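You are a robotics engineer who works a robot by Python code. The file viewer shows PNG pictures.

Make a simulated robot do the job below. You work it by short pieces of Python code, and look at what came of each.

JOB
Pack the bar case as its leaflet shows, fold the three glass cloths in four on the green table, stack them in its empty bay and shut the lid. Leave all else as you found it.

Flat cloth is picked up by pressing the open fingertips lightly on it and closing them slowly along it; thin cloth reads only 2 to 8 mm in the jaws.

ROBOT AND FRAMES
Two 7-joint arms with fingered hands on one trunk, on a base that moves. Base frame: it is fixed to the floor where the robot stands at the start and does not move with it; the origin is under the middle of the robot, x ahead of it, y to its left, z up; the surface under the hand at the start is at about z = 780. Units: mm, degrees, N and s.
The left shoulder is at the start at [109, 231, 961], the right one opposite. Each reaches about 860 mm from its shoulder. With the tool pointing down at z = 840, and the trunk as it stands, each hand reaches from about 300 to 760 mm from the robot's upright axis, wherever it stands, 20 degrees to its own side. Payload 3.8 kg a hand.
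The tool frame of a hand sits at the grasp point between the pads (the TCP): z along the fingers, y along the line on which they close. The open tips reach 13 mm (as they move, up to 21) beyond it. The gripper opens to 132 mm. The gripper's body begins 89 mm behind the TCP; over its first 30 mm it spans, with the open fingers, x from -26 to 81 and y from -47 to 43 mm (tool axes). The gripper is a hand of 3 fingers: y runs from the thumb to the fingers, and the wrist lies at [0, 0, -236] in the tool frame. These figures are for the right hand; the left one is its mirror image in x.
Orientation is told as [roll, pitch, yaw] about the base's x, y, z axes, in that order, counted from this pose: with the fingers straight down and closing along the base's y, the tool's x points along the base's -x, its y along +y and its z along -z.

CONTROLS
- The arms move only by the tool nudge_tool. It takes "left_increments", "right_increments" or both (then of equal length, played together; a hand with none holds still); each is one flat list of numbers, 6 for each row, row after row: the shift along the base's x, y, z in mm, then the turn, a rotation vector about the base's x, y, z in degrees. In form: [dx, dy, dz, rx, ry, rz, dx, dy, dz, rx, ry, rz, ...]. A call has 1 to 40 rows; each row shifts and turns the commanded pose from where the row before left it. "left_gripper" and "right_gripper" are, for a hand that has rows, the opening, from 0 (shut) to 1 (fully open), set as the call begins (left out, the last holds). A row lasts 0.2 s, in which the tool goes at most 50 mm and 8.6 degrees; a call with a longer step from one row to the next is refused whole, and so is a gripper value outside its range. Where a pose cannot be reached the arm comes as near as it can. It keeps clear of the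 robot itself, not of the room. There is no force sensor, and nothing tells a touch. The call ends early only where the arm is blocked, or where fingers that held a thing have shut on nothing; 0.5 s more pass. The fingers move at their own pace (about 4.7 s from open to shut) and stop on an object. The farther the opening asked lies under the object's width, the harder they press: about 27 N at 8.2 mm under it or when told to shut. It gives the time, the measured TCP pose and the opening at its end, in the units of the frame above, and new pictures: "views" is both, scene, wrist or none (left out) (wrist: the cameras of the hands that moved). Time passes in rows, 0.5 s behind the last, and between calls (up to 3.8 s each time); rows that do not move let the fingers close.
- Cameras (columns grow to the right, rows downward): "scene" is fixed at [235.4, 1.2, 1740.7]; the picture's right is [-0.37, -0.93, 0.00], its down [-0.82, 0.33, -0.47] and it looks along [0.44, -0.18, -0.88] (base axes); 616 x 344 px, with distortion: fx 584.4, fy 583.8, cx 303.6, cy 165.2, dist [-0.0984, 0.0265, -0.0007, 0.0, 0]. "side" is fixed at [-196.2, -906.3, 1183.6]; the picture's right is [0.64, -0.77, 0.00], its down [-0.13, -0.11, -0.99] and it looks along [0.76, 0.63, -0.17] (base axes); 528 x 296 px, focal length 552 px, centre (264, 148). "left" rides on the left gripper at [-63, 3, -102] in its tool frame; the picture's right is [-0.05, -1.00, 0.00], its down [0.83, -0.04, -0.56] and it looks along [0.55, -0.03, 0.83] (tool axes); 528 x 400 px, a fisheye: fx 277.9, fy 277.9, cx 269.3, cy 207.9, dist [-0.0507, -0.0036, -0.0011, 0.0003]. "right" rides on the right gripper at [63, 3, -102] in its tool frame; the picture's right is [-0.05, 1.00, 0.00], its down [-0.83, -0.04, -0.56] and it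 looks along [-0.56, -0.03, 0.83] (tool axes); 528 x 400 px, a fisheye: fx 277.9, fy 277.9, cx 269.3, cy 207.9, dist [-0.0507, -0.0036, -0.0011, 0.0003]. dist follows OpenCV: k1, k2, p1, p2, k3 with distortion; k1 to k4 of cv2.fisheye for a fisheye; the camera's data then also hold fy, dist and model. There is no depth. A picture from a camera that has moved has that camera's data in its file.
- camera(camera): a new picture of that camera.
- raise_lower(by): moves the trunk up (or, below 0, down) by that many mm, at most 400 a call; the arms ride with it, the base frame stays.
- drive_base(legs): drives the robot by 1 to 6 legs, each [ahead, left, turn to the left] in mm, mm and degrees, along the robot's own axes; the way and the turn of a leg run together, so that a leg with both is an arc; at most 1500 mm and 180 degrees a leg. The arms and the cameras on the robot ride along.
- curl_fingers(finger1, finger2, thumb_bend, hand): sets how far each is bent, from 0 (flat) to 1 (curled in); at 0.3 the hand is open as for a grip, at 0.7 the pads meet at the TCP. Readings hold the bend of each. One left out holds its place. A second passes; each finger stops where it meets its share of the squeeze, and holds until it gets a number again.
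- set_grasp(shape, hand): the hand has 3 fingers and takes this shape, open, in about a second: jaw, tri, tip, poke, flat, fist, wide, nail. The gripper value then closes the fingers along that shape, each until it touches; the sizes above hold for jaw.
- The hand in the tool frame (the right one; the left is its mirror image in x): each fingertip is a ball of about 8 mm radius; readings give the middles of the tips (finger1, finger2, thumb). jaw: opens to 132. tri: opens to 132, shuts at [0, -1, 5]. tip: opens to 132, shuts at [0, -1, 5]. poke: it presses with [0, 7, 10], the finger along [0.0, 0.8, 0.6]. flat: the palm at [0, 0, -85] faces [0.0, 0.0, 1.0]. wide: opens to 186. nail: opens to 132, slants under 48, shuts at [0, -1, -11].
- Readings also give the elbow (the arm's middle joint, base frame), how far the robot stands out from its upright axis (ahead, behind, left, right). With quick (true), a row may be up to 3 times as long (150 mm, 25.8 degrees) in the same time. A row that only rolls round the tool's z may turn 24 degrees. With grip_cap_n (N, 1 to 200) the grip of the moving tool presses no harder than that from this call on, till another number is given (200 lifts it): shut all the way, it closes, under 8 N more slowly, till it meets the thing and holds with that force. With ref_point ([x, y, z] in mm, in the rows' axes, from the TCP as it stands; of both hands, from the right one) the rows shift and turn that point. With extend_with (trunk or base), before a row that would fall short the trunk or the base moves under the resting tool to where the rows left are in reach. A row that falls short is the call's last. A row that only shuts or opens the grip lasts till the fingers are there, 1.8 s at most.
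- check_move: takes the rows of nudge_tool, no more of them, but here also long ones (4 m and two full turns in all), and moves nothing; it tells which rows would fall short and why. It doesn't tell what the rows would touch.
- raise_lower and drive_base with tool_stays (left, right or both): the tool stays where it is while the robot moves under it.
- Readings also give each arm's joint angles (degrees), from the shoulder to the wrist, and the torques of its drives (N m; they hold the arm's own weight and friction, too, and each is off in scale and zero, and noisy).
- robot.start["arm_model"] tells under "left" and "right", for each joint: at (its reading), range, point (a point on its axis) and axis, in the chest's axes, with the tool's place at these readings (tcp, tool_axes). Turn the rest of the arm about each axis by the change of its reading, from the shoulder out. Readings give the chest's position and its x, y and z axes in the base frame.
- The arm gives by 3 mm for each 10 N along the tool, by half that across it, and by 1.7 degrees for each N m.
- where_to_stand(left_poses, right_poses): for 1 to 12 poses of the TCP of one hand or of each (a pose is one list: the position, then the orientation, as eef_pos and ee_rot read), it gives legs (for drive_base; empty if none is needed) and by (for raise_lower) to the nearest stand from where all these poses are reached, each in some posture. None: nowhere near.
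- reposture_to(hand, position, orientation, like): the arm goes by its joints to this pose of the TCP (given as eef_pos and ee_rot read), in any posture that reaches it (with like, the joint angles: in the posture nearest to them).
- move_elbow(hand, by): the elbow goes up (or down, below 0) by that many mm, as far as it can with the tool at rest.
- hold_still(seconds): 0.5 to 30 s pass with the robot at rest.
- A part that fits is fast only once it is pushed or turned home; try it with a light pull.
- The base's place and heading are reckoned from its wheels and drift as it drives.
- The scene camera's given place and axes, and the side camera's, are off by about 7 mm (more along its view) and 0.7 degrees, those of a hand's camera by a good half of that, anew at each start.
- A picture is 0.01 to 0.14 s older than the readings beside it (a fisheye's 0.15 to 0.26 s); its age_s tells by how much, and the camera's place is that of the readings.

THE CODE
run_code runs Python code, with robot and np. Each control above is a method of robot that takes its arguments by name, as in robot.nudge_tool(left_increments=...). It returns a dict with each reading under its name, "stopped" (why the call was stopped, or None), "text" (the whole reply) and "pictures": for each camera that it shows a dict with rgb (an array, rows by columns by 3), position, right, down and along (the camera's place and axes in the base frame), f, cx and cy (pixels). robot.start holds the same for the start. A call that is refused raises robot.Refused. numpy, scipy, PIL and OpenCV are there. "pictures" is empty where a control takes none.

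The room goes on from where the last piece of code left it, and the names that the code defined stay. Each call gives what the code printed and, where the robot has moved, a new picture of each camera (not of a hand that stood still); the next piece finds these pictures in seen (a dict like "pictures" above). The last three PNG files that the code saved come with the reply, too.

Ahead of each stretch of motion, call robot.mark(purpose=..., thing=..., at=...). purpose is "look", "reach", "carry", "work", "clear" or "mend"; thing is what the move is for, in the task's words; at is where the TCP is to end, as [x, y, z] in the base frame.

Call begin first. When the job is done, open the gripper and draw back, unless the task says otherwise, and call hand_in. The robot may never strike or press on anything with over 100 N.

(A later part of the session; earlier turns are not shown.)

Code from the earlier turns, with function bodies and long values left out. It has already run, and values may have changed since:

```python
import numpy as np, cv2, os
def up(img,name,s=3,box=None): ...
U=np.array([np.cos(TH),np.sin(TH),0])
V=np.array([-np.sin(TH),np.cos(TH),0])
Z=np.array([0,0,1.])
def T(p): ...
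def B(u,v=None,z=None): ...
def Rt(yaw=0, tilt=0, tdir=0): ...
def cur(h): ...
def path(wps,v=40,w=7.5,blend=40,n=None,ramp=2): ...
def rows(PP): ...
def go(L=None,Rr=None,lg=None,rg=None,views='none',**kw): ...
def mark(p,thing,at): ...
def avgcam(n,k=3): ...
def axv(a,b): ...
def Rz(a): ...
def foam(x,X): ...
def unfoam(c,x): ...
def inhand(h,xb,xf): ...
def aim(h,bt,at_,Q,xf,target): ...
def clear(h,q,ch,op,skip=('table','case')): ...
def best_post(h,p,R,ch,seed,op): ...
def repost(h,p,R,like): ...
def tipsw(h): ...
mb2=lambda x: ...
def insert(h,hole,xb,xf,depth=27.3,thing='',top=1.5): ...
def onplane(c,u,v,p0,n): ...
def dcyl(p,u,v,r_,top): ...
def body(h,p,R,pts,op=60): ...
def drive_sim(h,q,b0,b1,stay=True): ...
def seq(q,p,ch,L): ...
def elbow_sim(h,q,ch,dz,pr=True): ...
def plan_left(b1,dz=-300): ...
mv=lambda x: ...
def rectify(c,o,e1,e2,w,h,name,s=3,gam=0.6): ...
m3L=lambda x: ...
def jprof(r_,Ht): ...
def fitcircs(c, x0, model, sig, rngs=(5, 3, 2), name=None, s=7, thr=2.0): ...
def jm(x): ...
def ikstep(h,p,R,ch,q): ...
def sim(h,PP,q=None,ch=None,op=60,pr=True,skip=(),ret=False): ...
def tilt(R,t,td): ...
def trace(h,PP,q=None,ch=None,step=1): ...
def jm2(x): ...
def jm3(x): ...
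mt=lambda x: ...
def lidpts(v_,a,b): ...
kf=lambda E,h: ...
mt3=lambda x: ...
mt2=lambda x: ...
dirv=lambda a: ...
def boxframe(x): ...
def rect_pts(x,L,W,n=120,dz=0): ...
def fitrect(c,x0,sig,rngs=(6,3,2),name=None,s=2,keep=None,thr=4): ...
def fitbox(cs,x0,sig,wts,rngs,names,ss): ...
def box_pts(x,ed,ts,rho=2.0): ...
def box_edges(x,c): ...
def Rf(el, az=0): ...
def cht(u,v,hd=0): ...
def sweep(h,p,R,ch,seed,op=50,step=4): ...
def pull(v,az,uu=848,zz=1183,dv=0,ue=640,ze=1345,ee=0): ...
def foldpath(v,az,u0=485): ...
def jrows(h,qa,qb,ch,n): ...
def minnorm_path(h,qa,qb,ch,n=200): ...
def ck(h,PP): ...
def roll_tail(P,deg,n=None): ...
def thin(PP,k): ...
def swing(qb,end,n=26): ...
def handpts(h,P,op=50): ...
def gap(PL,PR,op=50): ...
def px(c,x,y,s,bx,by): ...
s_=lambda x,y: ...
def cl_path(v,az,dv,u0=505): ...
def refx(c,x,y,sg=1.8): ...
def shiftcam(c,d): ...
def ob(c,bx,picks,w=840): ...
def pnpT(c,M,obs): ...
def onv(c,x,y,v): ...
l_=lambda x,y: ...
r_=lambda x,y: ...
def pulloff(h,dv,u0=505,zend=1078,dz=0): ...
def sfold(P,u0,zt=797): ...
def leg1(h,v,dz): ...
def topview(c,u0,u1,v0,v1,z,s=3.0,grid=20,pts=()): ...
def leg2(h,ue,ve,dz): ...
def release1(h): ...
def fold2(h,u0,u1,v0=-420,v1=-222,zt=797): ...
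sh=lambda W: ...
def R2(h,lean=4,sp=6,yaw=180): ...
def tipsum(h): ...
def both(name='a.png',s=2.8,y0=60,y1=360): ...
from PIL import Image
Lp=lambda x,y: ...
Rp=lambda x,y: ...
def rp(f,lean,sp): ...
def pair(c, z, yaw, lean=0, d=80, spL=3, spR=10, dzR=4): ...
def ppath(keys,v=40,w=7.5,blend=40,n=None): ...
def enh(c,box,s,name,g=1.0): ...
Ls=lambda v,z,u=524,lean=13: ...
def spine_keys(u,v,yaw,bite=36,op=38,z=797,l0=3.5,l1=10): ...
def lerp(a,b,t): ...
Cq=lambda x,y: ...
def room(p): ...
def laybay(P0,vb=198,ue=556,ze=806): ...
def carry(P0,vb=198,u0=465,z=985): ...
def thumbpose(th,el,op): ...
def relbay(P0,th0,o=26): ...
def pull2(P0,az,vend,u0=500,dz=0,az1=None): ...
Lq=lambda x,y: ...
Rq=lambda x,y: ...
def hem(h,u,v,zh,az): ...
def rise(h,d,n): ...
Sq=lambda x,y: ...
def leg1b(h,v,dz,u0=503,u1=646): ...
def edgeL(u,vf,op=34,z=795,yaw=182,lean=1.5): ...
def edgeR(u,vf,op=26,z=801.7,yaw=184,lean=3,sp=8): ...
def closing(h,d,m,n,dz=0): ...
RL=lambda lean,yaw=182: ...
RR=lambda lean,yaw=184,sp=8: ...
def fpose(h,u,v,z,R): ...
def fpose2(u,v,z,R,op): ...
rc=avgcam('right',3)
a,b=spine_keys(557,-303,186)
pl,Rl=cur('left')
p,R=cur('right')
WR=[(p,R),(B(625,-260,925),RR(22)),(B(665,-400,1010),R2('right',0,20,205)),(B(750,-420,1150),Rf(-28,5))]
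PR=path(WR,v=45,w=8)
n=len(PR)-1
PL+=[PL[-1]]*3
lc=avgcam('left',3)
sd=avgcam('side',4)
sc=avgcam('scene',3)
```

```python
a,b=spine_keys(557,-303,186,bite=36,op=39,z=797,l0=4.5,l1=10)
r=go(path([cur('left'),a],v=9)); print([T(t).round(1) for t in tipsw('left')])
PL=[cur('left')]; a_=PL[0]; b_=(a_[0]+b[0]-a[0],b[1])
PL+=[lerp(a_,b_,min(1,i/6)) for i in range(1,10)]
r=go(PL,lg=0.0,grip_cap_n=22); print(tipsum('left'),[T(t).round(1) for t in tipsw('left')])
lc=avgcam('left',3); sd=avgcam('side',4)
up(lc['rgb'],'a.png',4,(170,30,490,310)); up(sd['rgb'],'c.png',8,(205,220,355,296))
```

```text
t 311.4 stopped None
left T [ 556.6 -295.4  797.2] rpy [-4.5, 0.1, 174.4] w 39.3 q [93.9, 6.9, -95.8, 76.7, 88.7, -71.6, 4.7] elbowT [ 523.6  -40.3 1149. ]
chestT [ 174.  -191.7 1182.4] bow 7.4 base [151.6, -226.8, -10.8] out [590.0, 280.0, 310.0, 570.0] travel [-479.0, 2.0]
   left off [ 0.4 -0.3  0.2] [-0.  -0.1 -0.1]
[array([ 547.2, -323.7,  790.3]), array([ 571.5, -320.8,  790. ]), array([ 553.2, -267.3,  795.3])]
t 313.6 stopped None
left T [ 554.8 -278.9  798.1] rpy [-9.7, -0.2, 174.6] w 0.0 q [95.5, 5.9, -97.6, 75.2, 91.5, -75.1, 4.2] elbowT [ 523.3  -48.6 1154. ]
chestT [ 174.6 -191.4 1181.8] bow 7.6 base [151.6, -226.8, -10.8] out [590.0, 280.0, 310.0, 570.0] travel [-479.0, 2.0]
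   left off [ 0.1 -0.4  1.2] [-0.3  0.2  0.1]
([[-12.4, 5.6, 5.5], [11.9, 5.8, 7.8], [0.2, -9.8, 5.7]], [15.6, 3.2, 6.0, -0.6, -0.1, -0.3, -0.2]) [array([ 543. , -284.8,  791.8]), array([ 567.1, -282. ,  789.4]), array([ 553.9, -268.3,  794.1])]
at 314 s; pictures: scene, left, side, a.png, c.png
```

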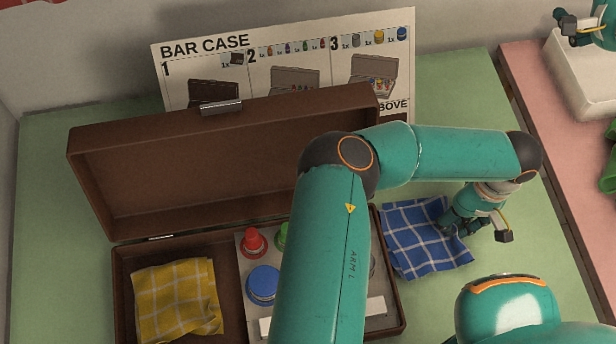

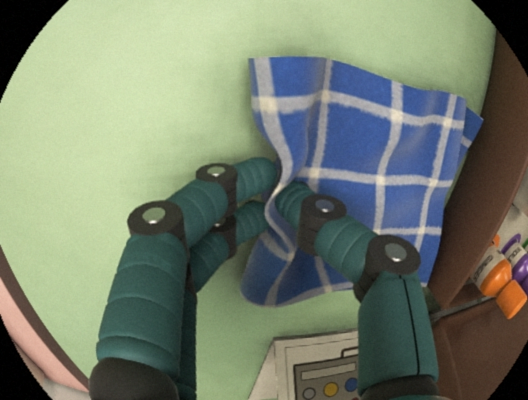

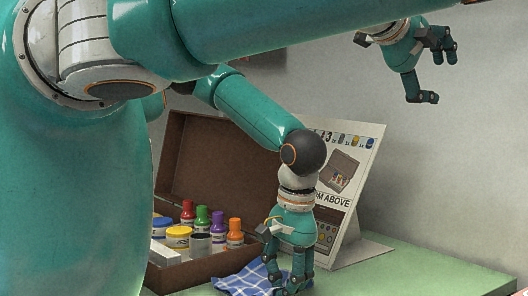

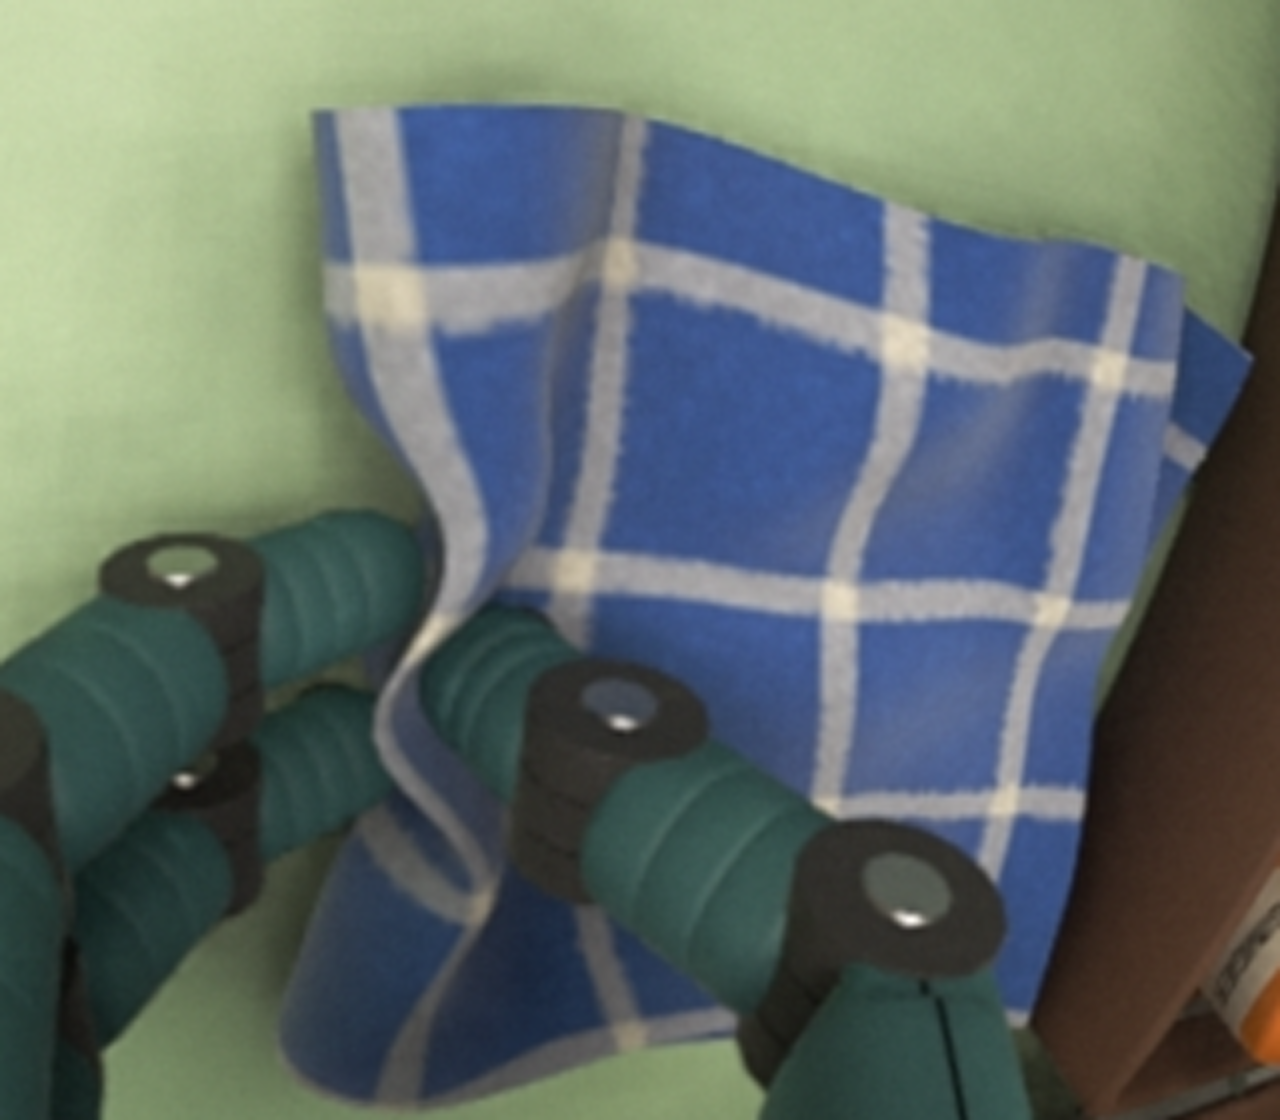

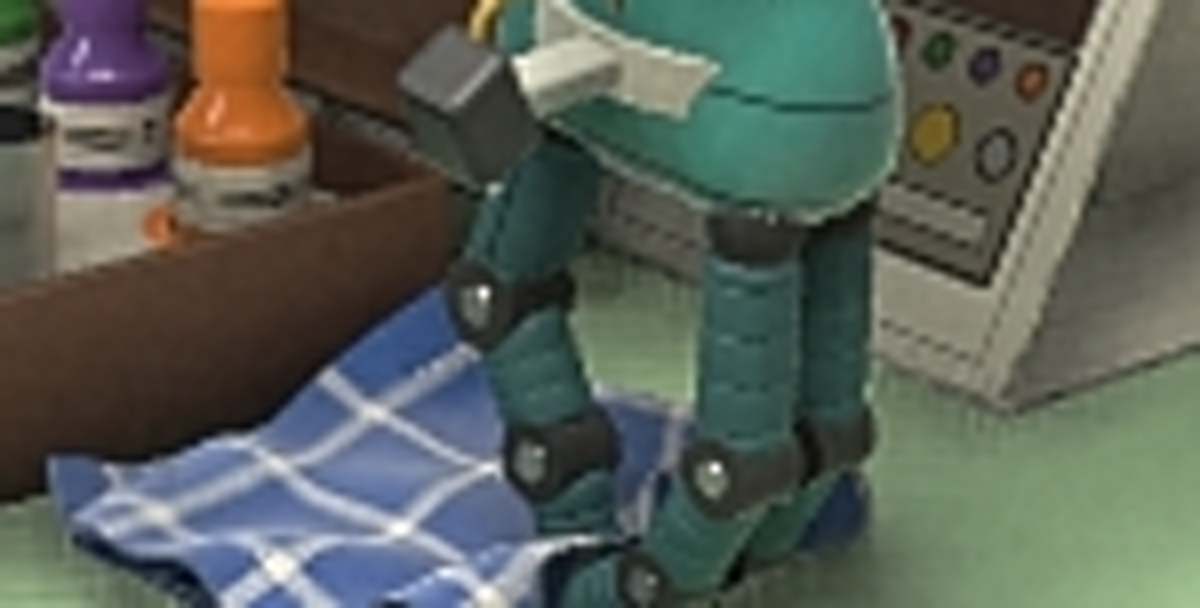

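```python
pl,Rl=cur('left'); e=Rz(6)@V
W=[(pl,Rl),(pl+Z*30+e*6,Rl),(pl+Z*75+e*27,R2('left',8,0,186)),(pl+Z*135+e*52-U*12,R2('left',5,0,186))]
PL=path(W,v=20,blend=20); sim('left',PL,op=5); print(ck('left',PL))
mark('carry','folded blue glass cloth',B(558,205,828))
r=go(PL); print(tipsum('left'))
lc=avgcam('left',3); sd=avgcam('side',4); sc=avgcam('scene',3)
up(lc['rgb'],'a.png',4,(130,30,450,330)); up(sd['rgb'],'c.png',7,(195,170,345,296)); up(sc['rgb'],'b.png',6,(370,160,530,300))
```

```text
left 10 rows err 0.0 q [106.  26. -89. 102.  97. -79.  11.] elb [ 536.   40. 1249.] margin [ 64.  30.  50.  42.  67.  36. 161.] dq 4 {'table': (8, 'fing', 1)}
every row is in reach
t 316.6 stopped None
left T [ 537.7 -226.7  932.8] rpy [-5.5, 0.7, 174.8] w 0.0 q [105.1, 25.8, -88.5, 101.9, 96.9, -79.5, 11.8] elbowT [ 535.9   39.6 1245.8]
chestT [ 174.6 -191.4 1181.9] bow 7.5 base [151.6, -226.8, -10.8] out [590.0, 280.0, 310.0, 570.0] travel [-479.0, 2.0]
   left off [ 0.3  0.5 -0.3] [ 0.5 -0.2  0.3]
([[-11.8, 5.7, 5.4], [12.0, 5.0, 6.0], [0.1, -7.3, 5.6]], [15.8, 3.4, 7.2, -0.7, 0.0, -0.2, -0.2])
at 317 s; pictures: scene, left, side, a.png, c.png, b.png
```

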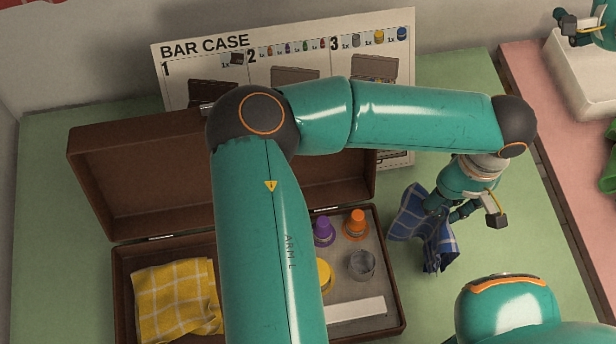

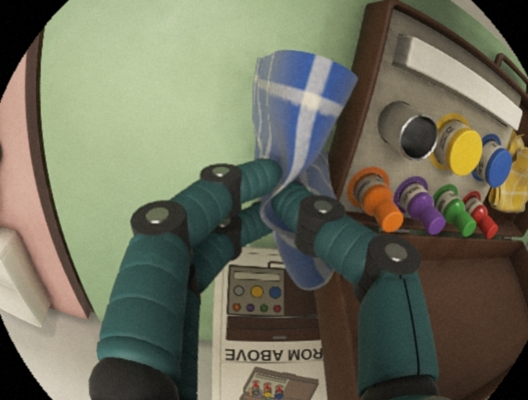

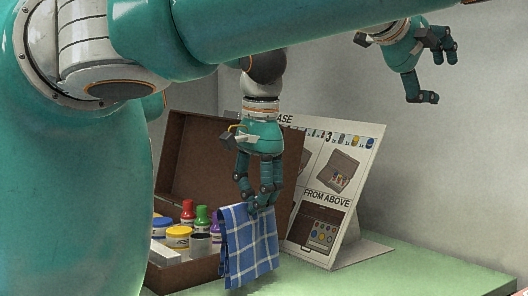

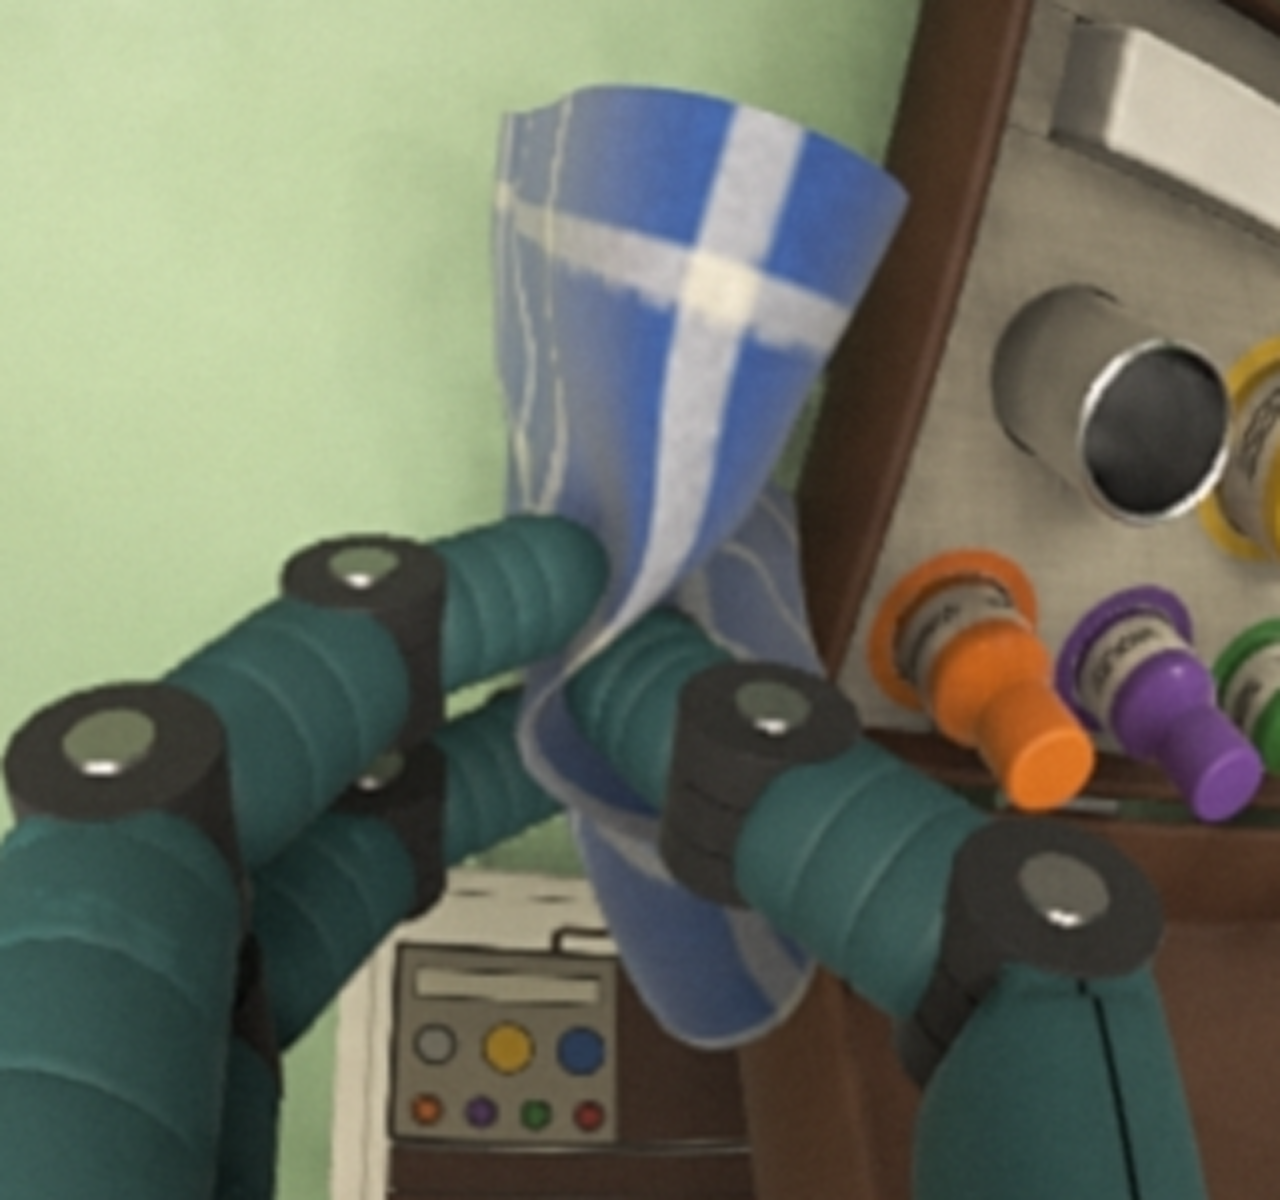

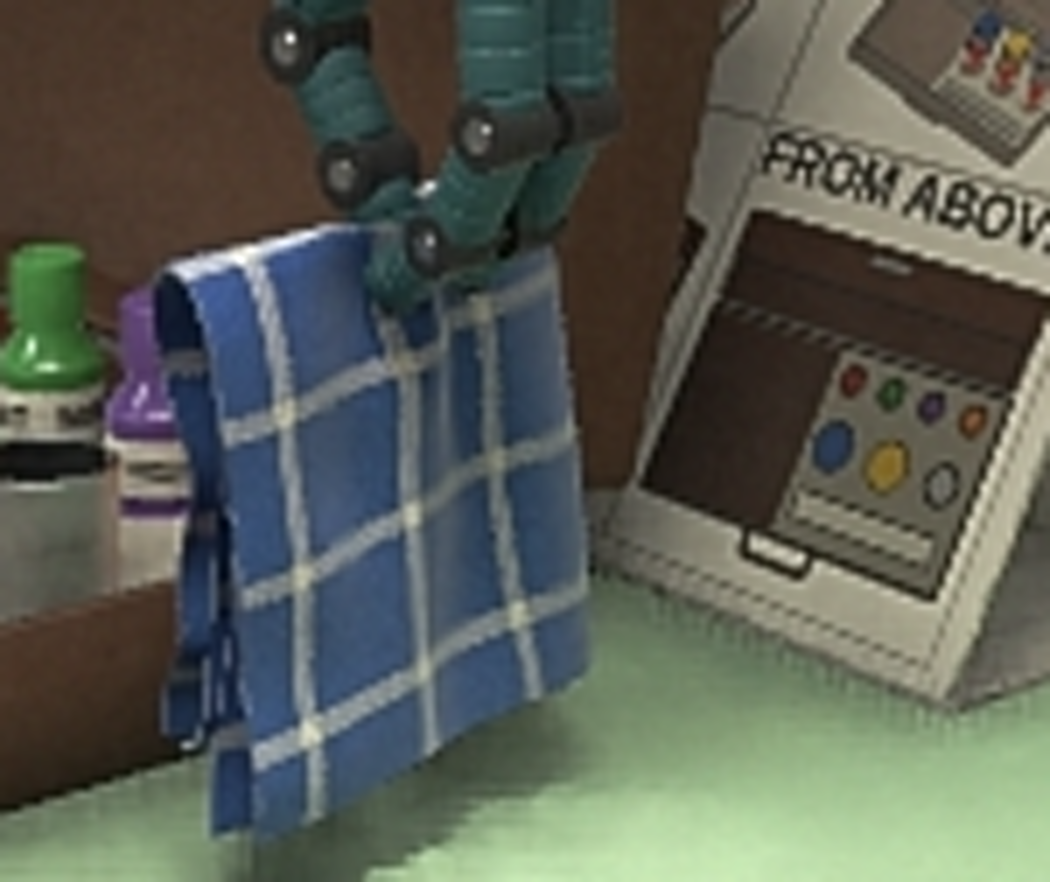

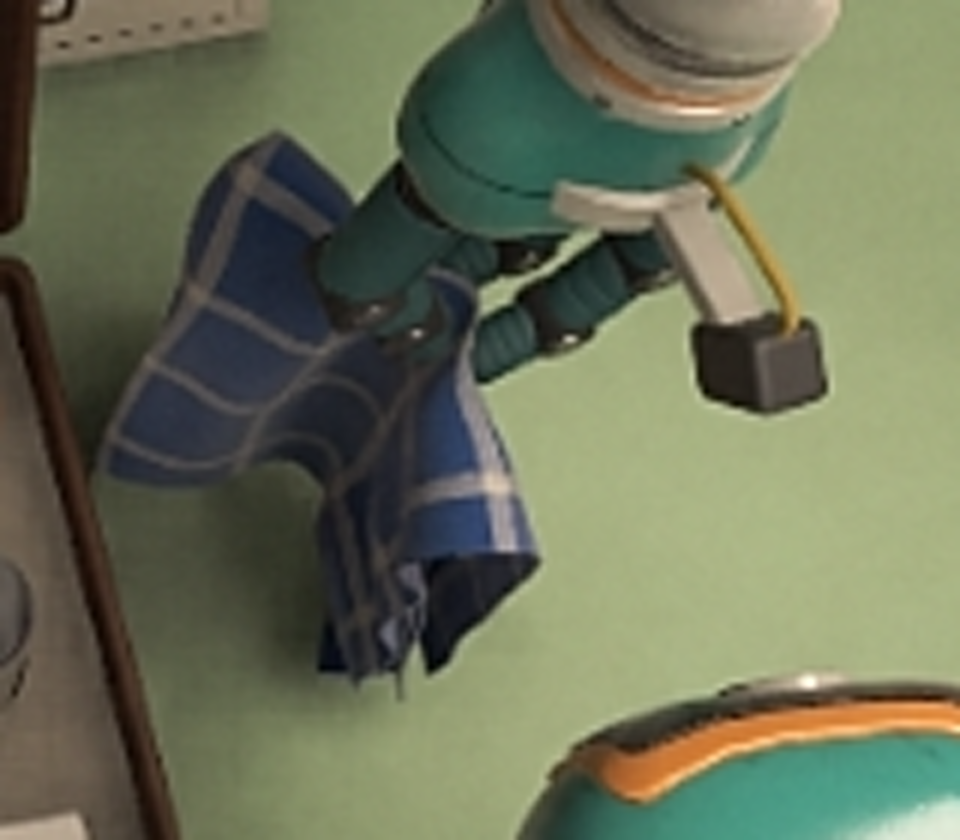

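```python
def carry(P0,vb=200,u0=472,z=990): return [P0,(B(520,-200,1030),R2('left',4,0,195)),(B(490,0,1035),Rt(235,5,0)),(B(u0+6,vb-30,1025),Rf(-86)),(B(u0,vb,z),Rf(-88))]
P1=path(carry(cur('left')),v=38); sim('left',P1,op=5); t=ck('left',P1); print(t)
if t.startswith('every'):
    r=go(P1); print(tipsum('left'))
    lc=avgcam('left',3); sc=avgcam('scene',3)
    up(lc['rgb'],'a.png',3,(80,0,480,400)); up(sc['rgb'],'b.png',5,(80,150,300,344))
```

```text
left 16 rows err 0.0 q [ 96. 114. -93. 135.  99. -75.  38.] elb [ 216.  355. 1292.] margin [ 58.  33.  54.   2.  58.  31. 124.] dq 8 {}
every row is in reach
t 321.5 stopped None
left T [471.3 200.1 988.4] rpy [2.2, -0.2, -102.0] w 0.0 q [92.9, 114.2, -90.4, 134.9, 99.4, -73.8, 37.5] elbowT [ 215.4  355.2 1293.2]
chestT [ 173.7 -191.3 1182.7] bow 7.3 base [151.6, -226.8, -10.8] out [590.0, 280.0, 620.0, 570.0] travel [-479.0, 2.0]
   left off [-0.7  0.1 -1.6] [-0.2 -0.2 -0.5]
([[-11.8, 5.7, 5.4], [12.0, 5.0, 6.0], [0.0, -7.7, 5.5]], [6.2, 2.2, 6.6, -1.1, -0.1, -0.1, -0.2])
at 322 s; pictures: scene, left, side, a.png, b.png
```

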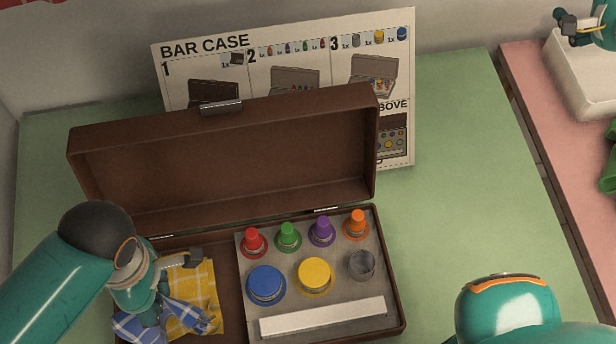

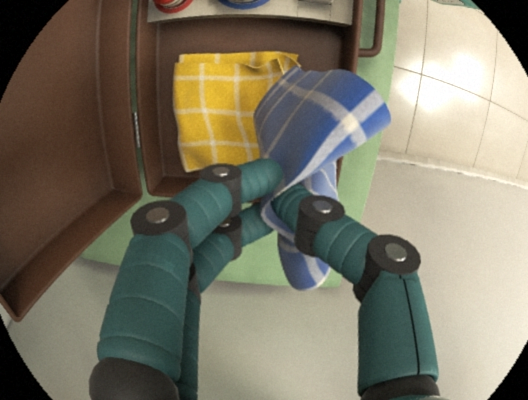

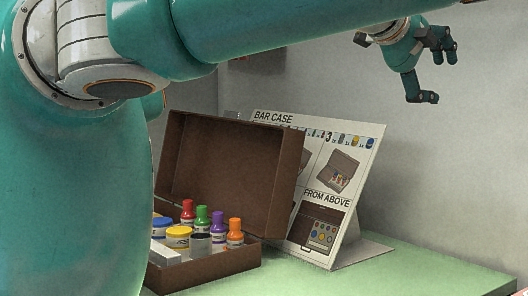

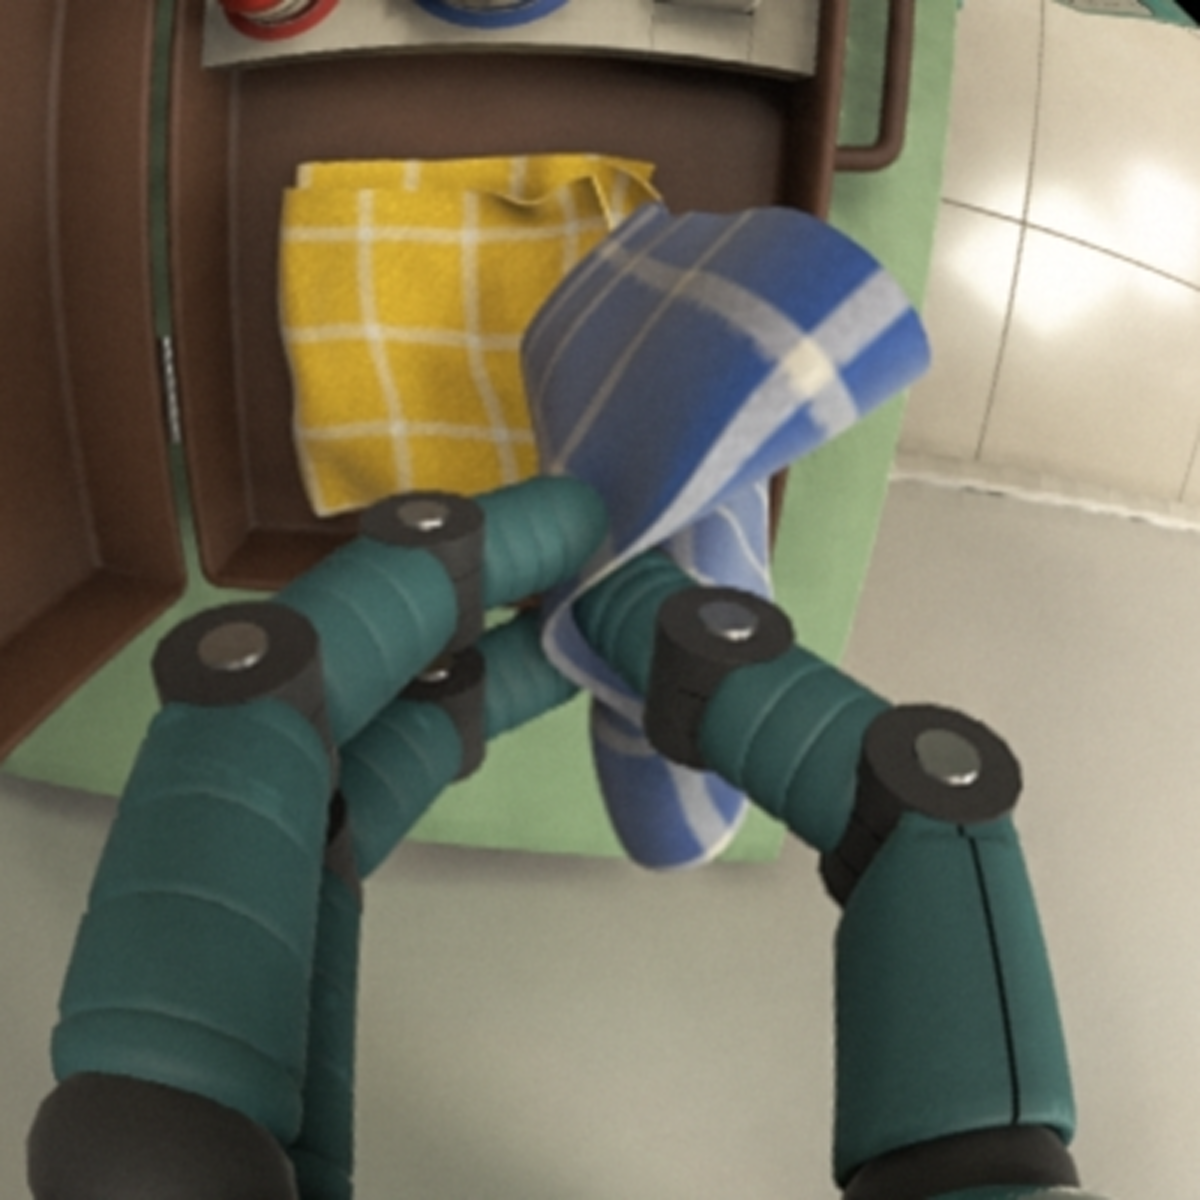

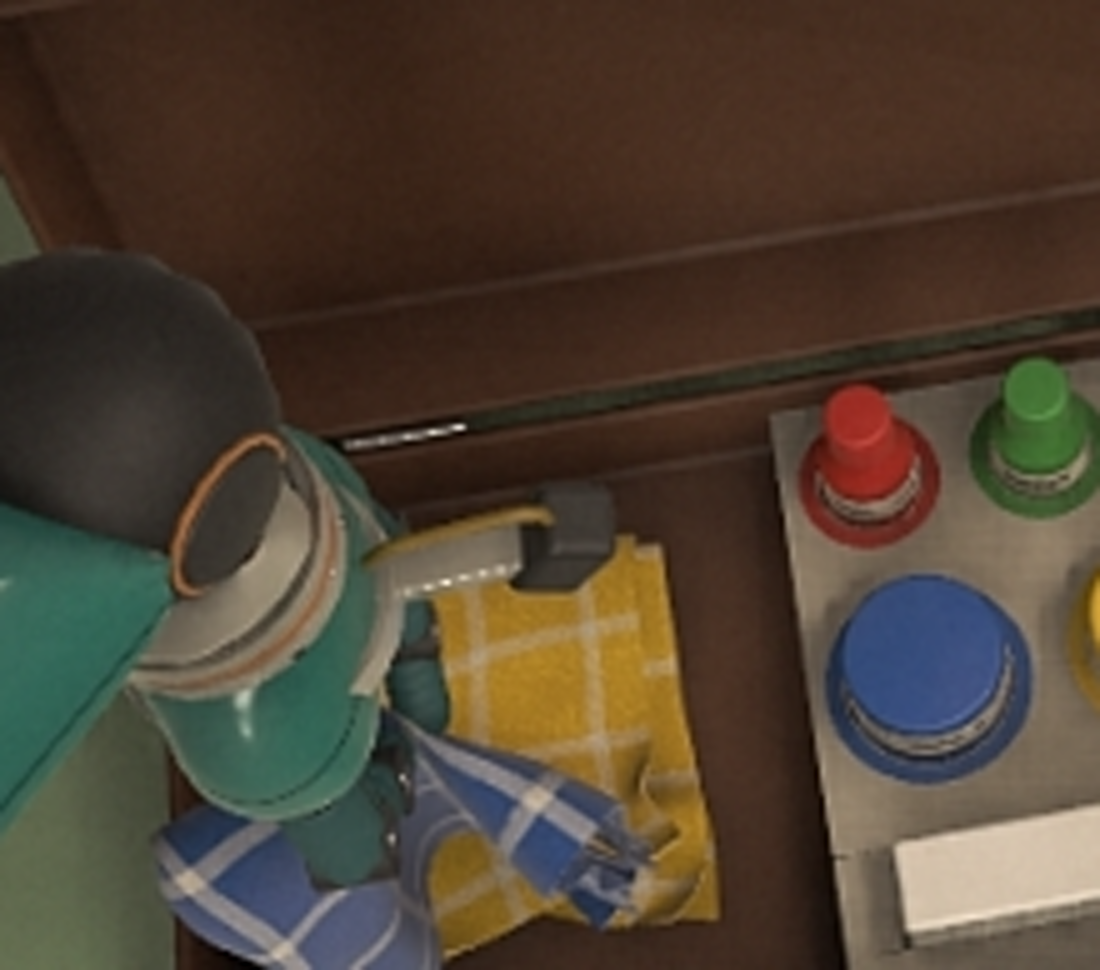

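```python
vb=201
W=[cur('left'),(B(475,vb,965),Rf(-89)),(B(473,vb,938),Rf(-90)),(B(486,vb,915),Rf(-92)),(B(522,vb,882),Rf(-95)),(B(547,vb,863),Rf(-99)),(B(559,vb,846),Rf(-97)),(B(560,vb,831),Rf(-90))]
P2=path(W,v=15,w=4,blend=12); sim('left',P2,op=5); t=ck('left',P2); print(t,len(P2))
if t.startswith('every'):
    r=go(P2); print(tipsum('left'))
    lc=avgcam('left',3); sc=avgcam('scene',3)
    up(lc['rgb'],'a.png',3,(100,0,500,400)); up(sc['rgb'],'b.png',5,(80,150,300,344))
```

```text
left 16 rows err 0.0 q [  79.   87. -100.  111.   88.  -56.   40.] elb [ 352.  337. 1234.] margin [ 78.  33.  47.   9.  65.  42. 132.] dq 4 {'table': (36, 'fing', 16), 'case': (14, 'fing', 16), 'lid': (21, 'fing', 16)}
every row is in reach 17
t 326.0 stopped None
left T [560.3 200.8 831.1] rpy [0.2, 0.0, -101.3] w 0.0 q [80.7, 87.5, -101.1, 111.6, 87.8, -55.6, 40.5] elbowT [ 353.   336.1 1236. ]
chestT [ 174.2 -191.4 1182.4] bow 7.4 base [151.6, -226.8, -10.8] out [590.0, 280.0, 600.0, 570.0] travel [-479.0, 2.0]
   left off [ 0.3 -0.2  0.1] [-0.  -0.2  0.2]
([[-11.8, 5.7, 5.4], [12.0, 5.0, 6.0], [0.0, -7.7, 5.5]], [10.8, 5.6, 6.4, -0.3, -0.1, 0.1, -0.2])
at 326 s; pictures: scene, left, side, a.png, b.png
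```

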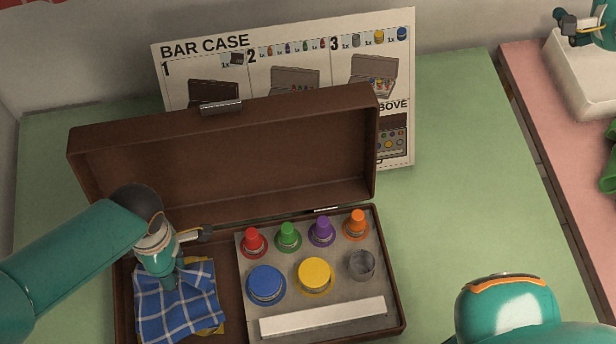

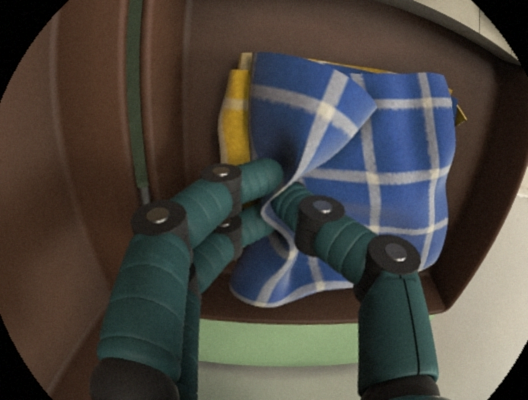

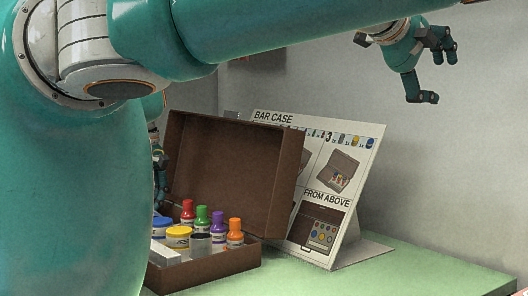

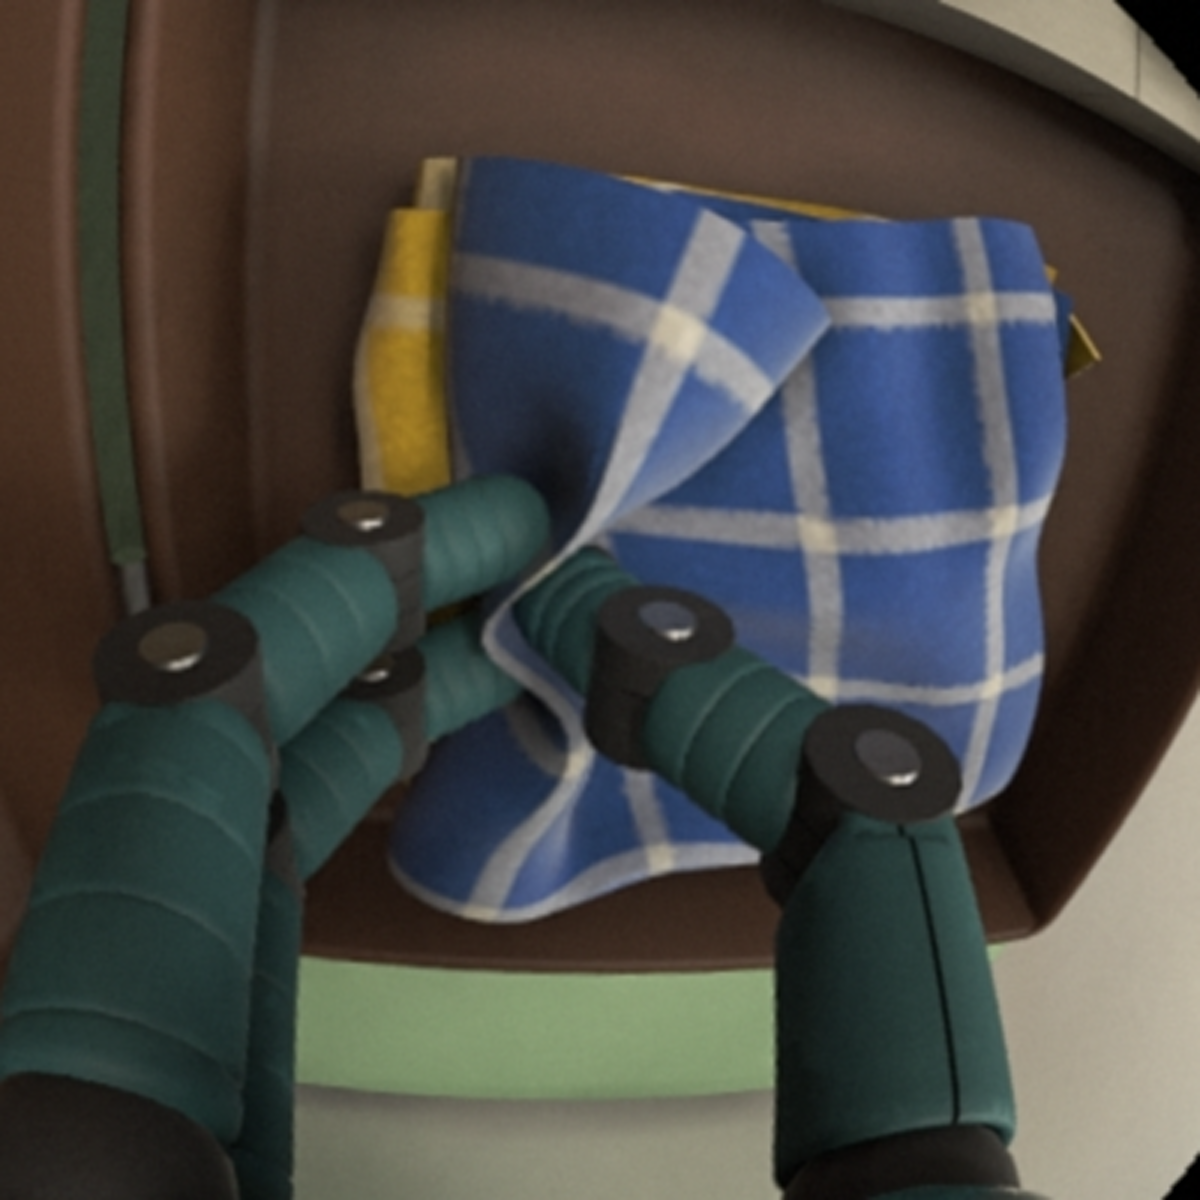

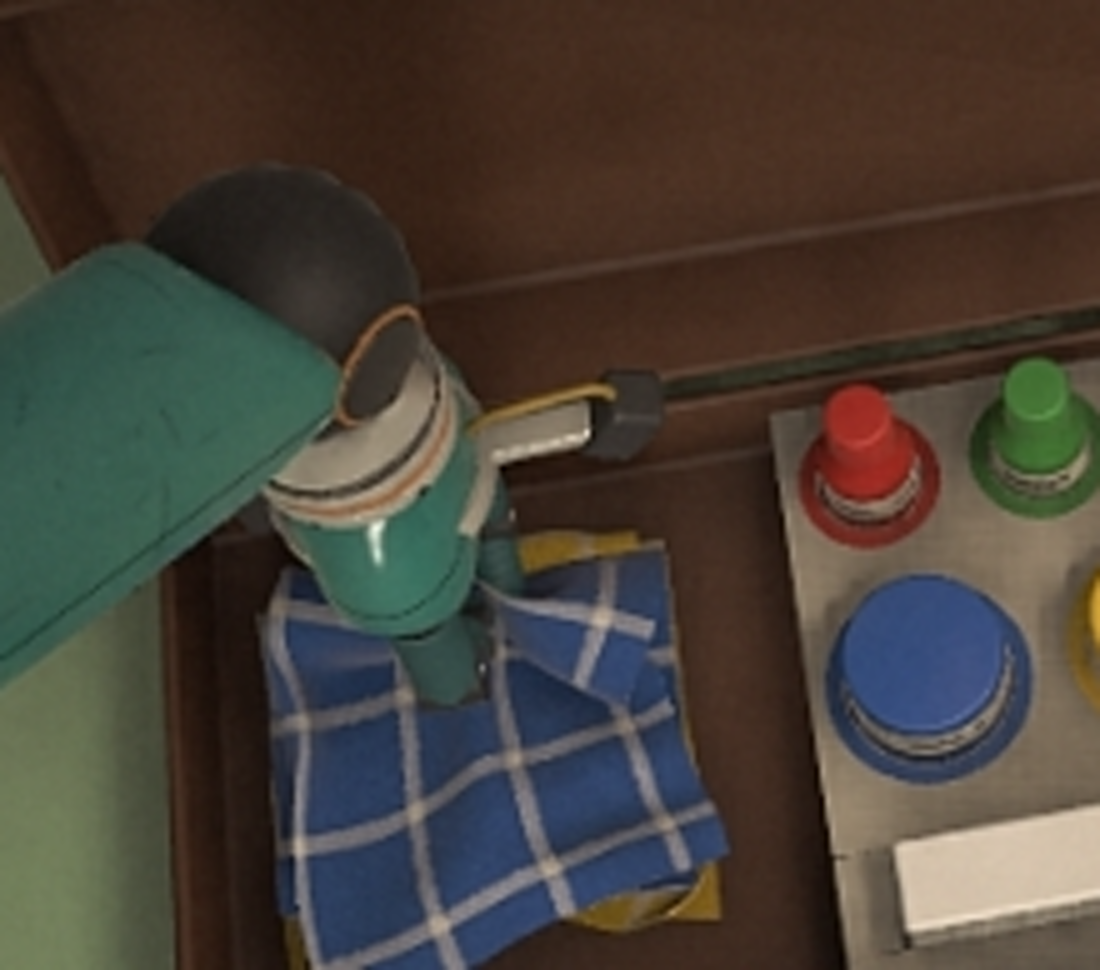

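```python
P0=cur('left'); th0=tipsw('left')[2]; print(T(th0))
def relbay2(P0,th0,o=26):
    PP=[P0]
    ks=[(0,0,0,-85,4),(0,0,-1,-78,10),(0,-1,-1,-71,15),(0,-4,-1,-64,21),(0,-10,-1,-58,o),(1,-18,-1,-53,o),(4,-26,0,-50,o),(10,-32,2,-48,o),(17,-35,7,-48,o),(23,-35,15,-48,o),(26,-33,27,-49,o),(23,-25,48,-52,o),(15,-14,72,-56,o),(5,-4,92,-60,o),(-2,0,102,-62,o)]
    for du,dv,dz,el,op in ks: PP.append(thumbpose(th0+U*du+V*dv+Z*dz,el,op))
    return PP
PP=relbay2(P0,th0); sim('left',PP,op=26); print(ck('left',PP))
```

```text
[552.6 200.8 825.6]
left 15 rows err 0.0 q [ 81. 110. -93. 135.  63. -45.  58.] elb [ 239.  357. 1282.] margin [89. 37. 45.  8. 82. 64. 70.] dq 16 {'table': (32, 'fing', 2), 'case': (12, 'fing', 1), 'lid': (16, 'fing', 1)}
every row is in reach
at 326 s; pictures: scene, side
```

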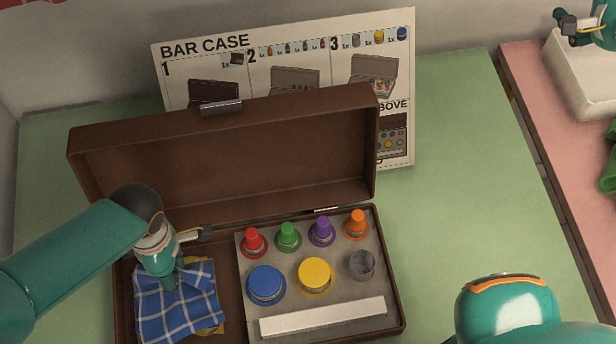

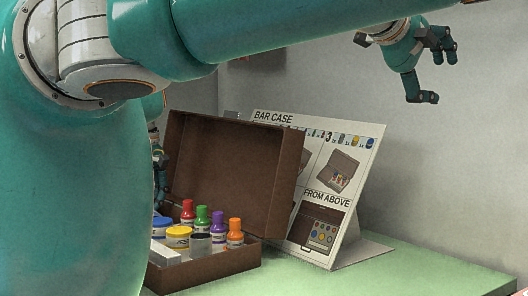

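```python
def relbay2(P0,th0,o=26):
    PP=[P0]
    ks=[(0,0,0,-85,4),(0,0,-1,-78,10),(1,0,-2,-71,15),(3,-1,-3,-64,21),(6,-3,-3,-58,o),(10,-6,-3,-53,o),(15,-9,-2,-50,o),(20,-13,0,-48,o),(25,-16,4,-48,o),(28,-18,12,-48,o),(28,-17,26,-49,o),(24,-13,48,-52,o),(15,-8,72,-56,o),(5,-3,92,-60,o),(-2,0,102,-62,o)]
    for du,dv,dz,el,op in ks: PP.append(thumbpose(th0+U*du+V*dv+Z*dz,el,op))
    return PP
PP=relbay2(P0,th0); q,_,_,best=sim('left',PP,op=26,ret=True)
if min(best['case'][0],best['lid'][0])>=5:
    mark('clear','folded blue glass cloth',PP[-1][0])
    r=go(PP,lg=0.2)
    lc=avgcam('left',3); sc=avgcam('scene',3)
    up(lc['rgb'],'a.png',3,(100,0,500,400)); up(sc['rgb'],'b.png',5,(80,150,300,344)); topview(lc,380,640,80,320,810,3.5).save('c.png')
```

```text
left 15 rows err 0.0 q [ 80. 110. -93. 135.  63. -45.  58.] elb [ 239.  357. 1282.] margin [90. 37. 45.  9. 82. 64. 71.] dq 16 {'table': (31, 'fing', 3), 'case': (8, 'fing', 5), 'lid': (10, 'fing', 9)}
t 329.6 stopped None
left T [568.1 200.8 941.8] rpy [28.0, -0.2, -101.2] w 26.1 q [78.6, 110.3, -90.5, 135.8, 63.4, -45.3, 57.7] elbowT [ 238.5  357.  1281.8]
chestT [ 175.7 -191.3 1181.2] bow 7.9 base [151.6, -226.8, -10.8] out [590.0, 280.0, 620.0, 570.0] travel [-479.0, 2.0]
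   left off [-0.1 -0.   0.4] [-0.2  0.   0.3]
at 330 s; pictures: scene, left, side, a.png, b.png, c.png
```

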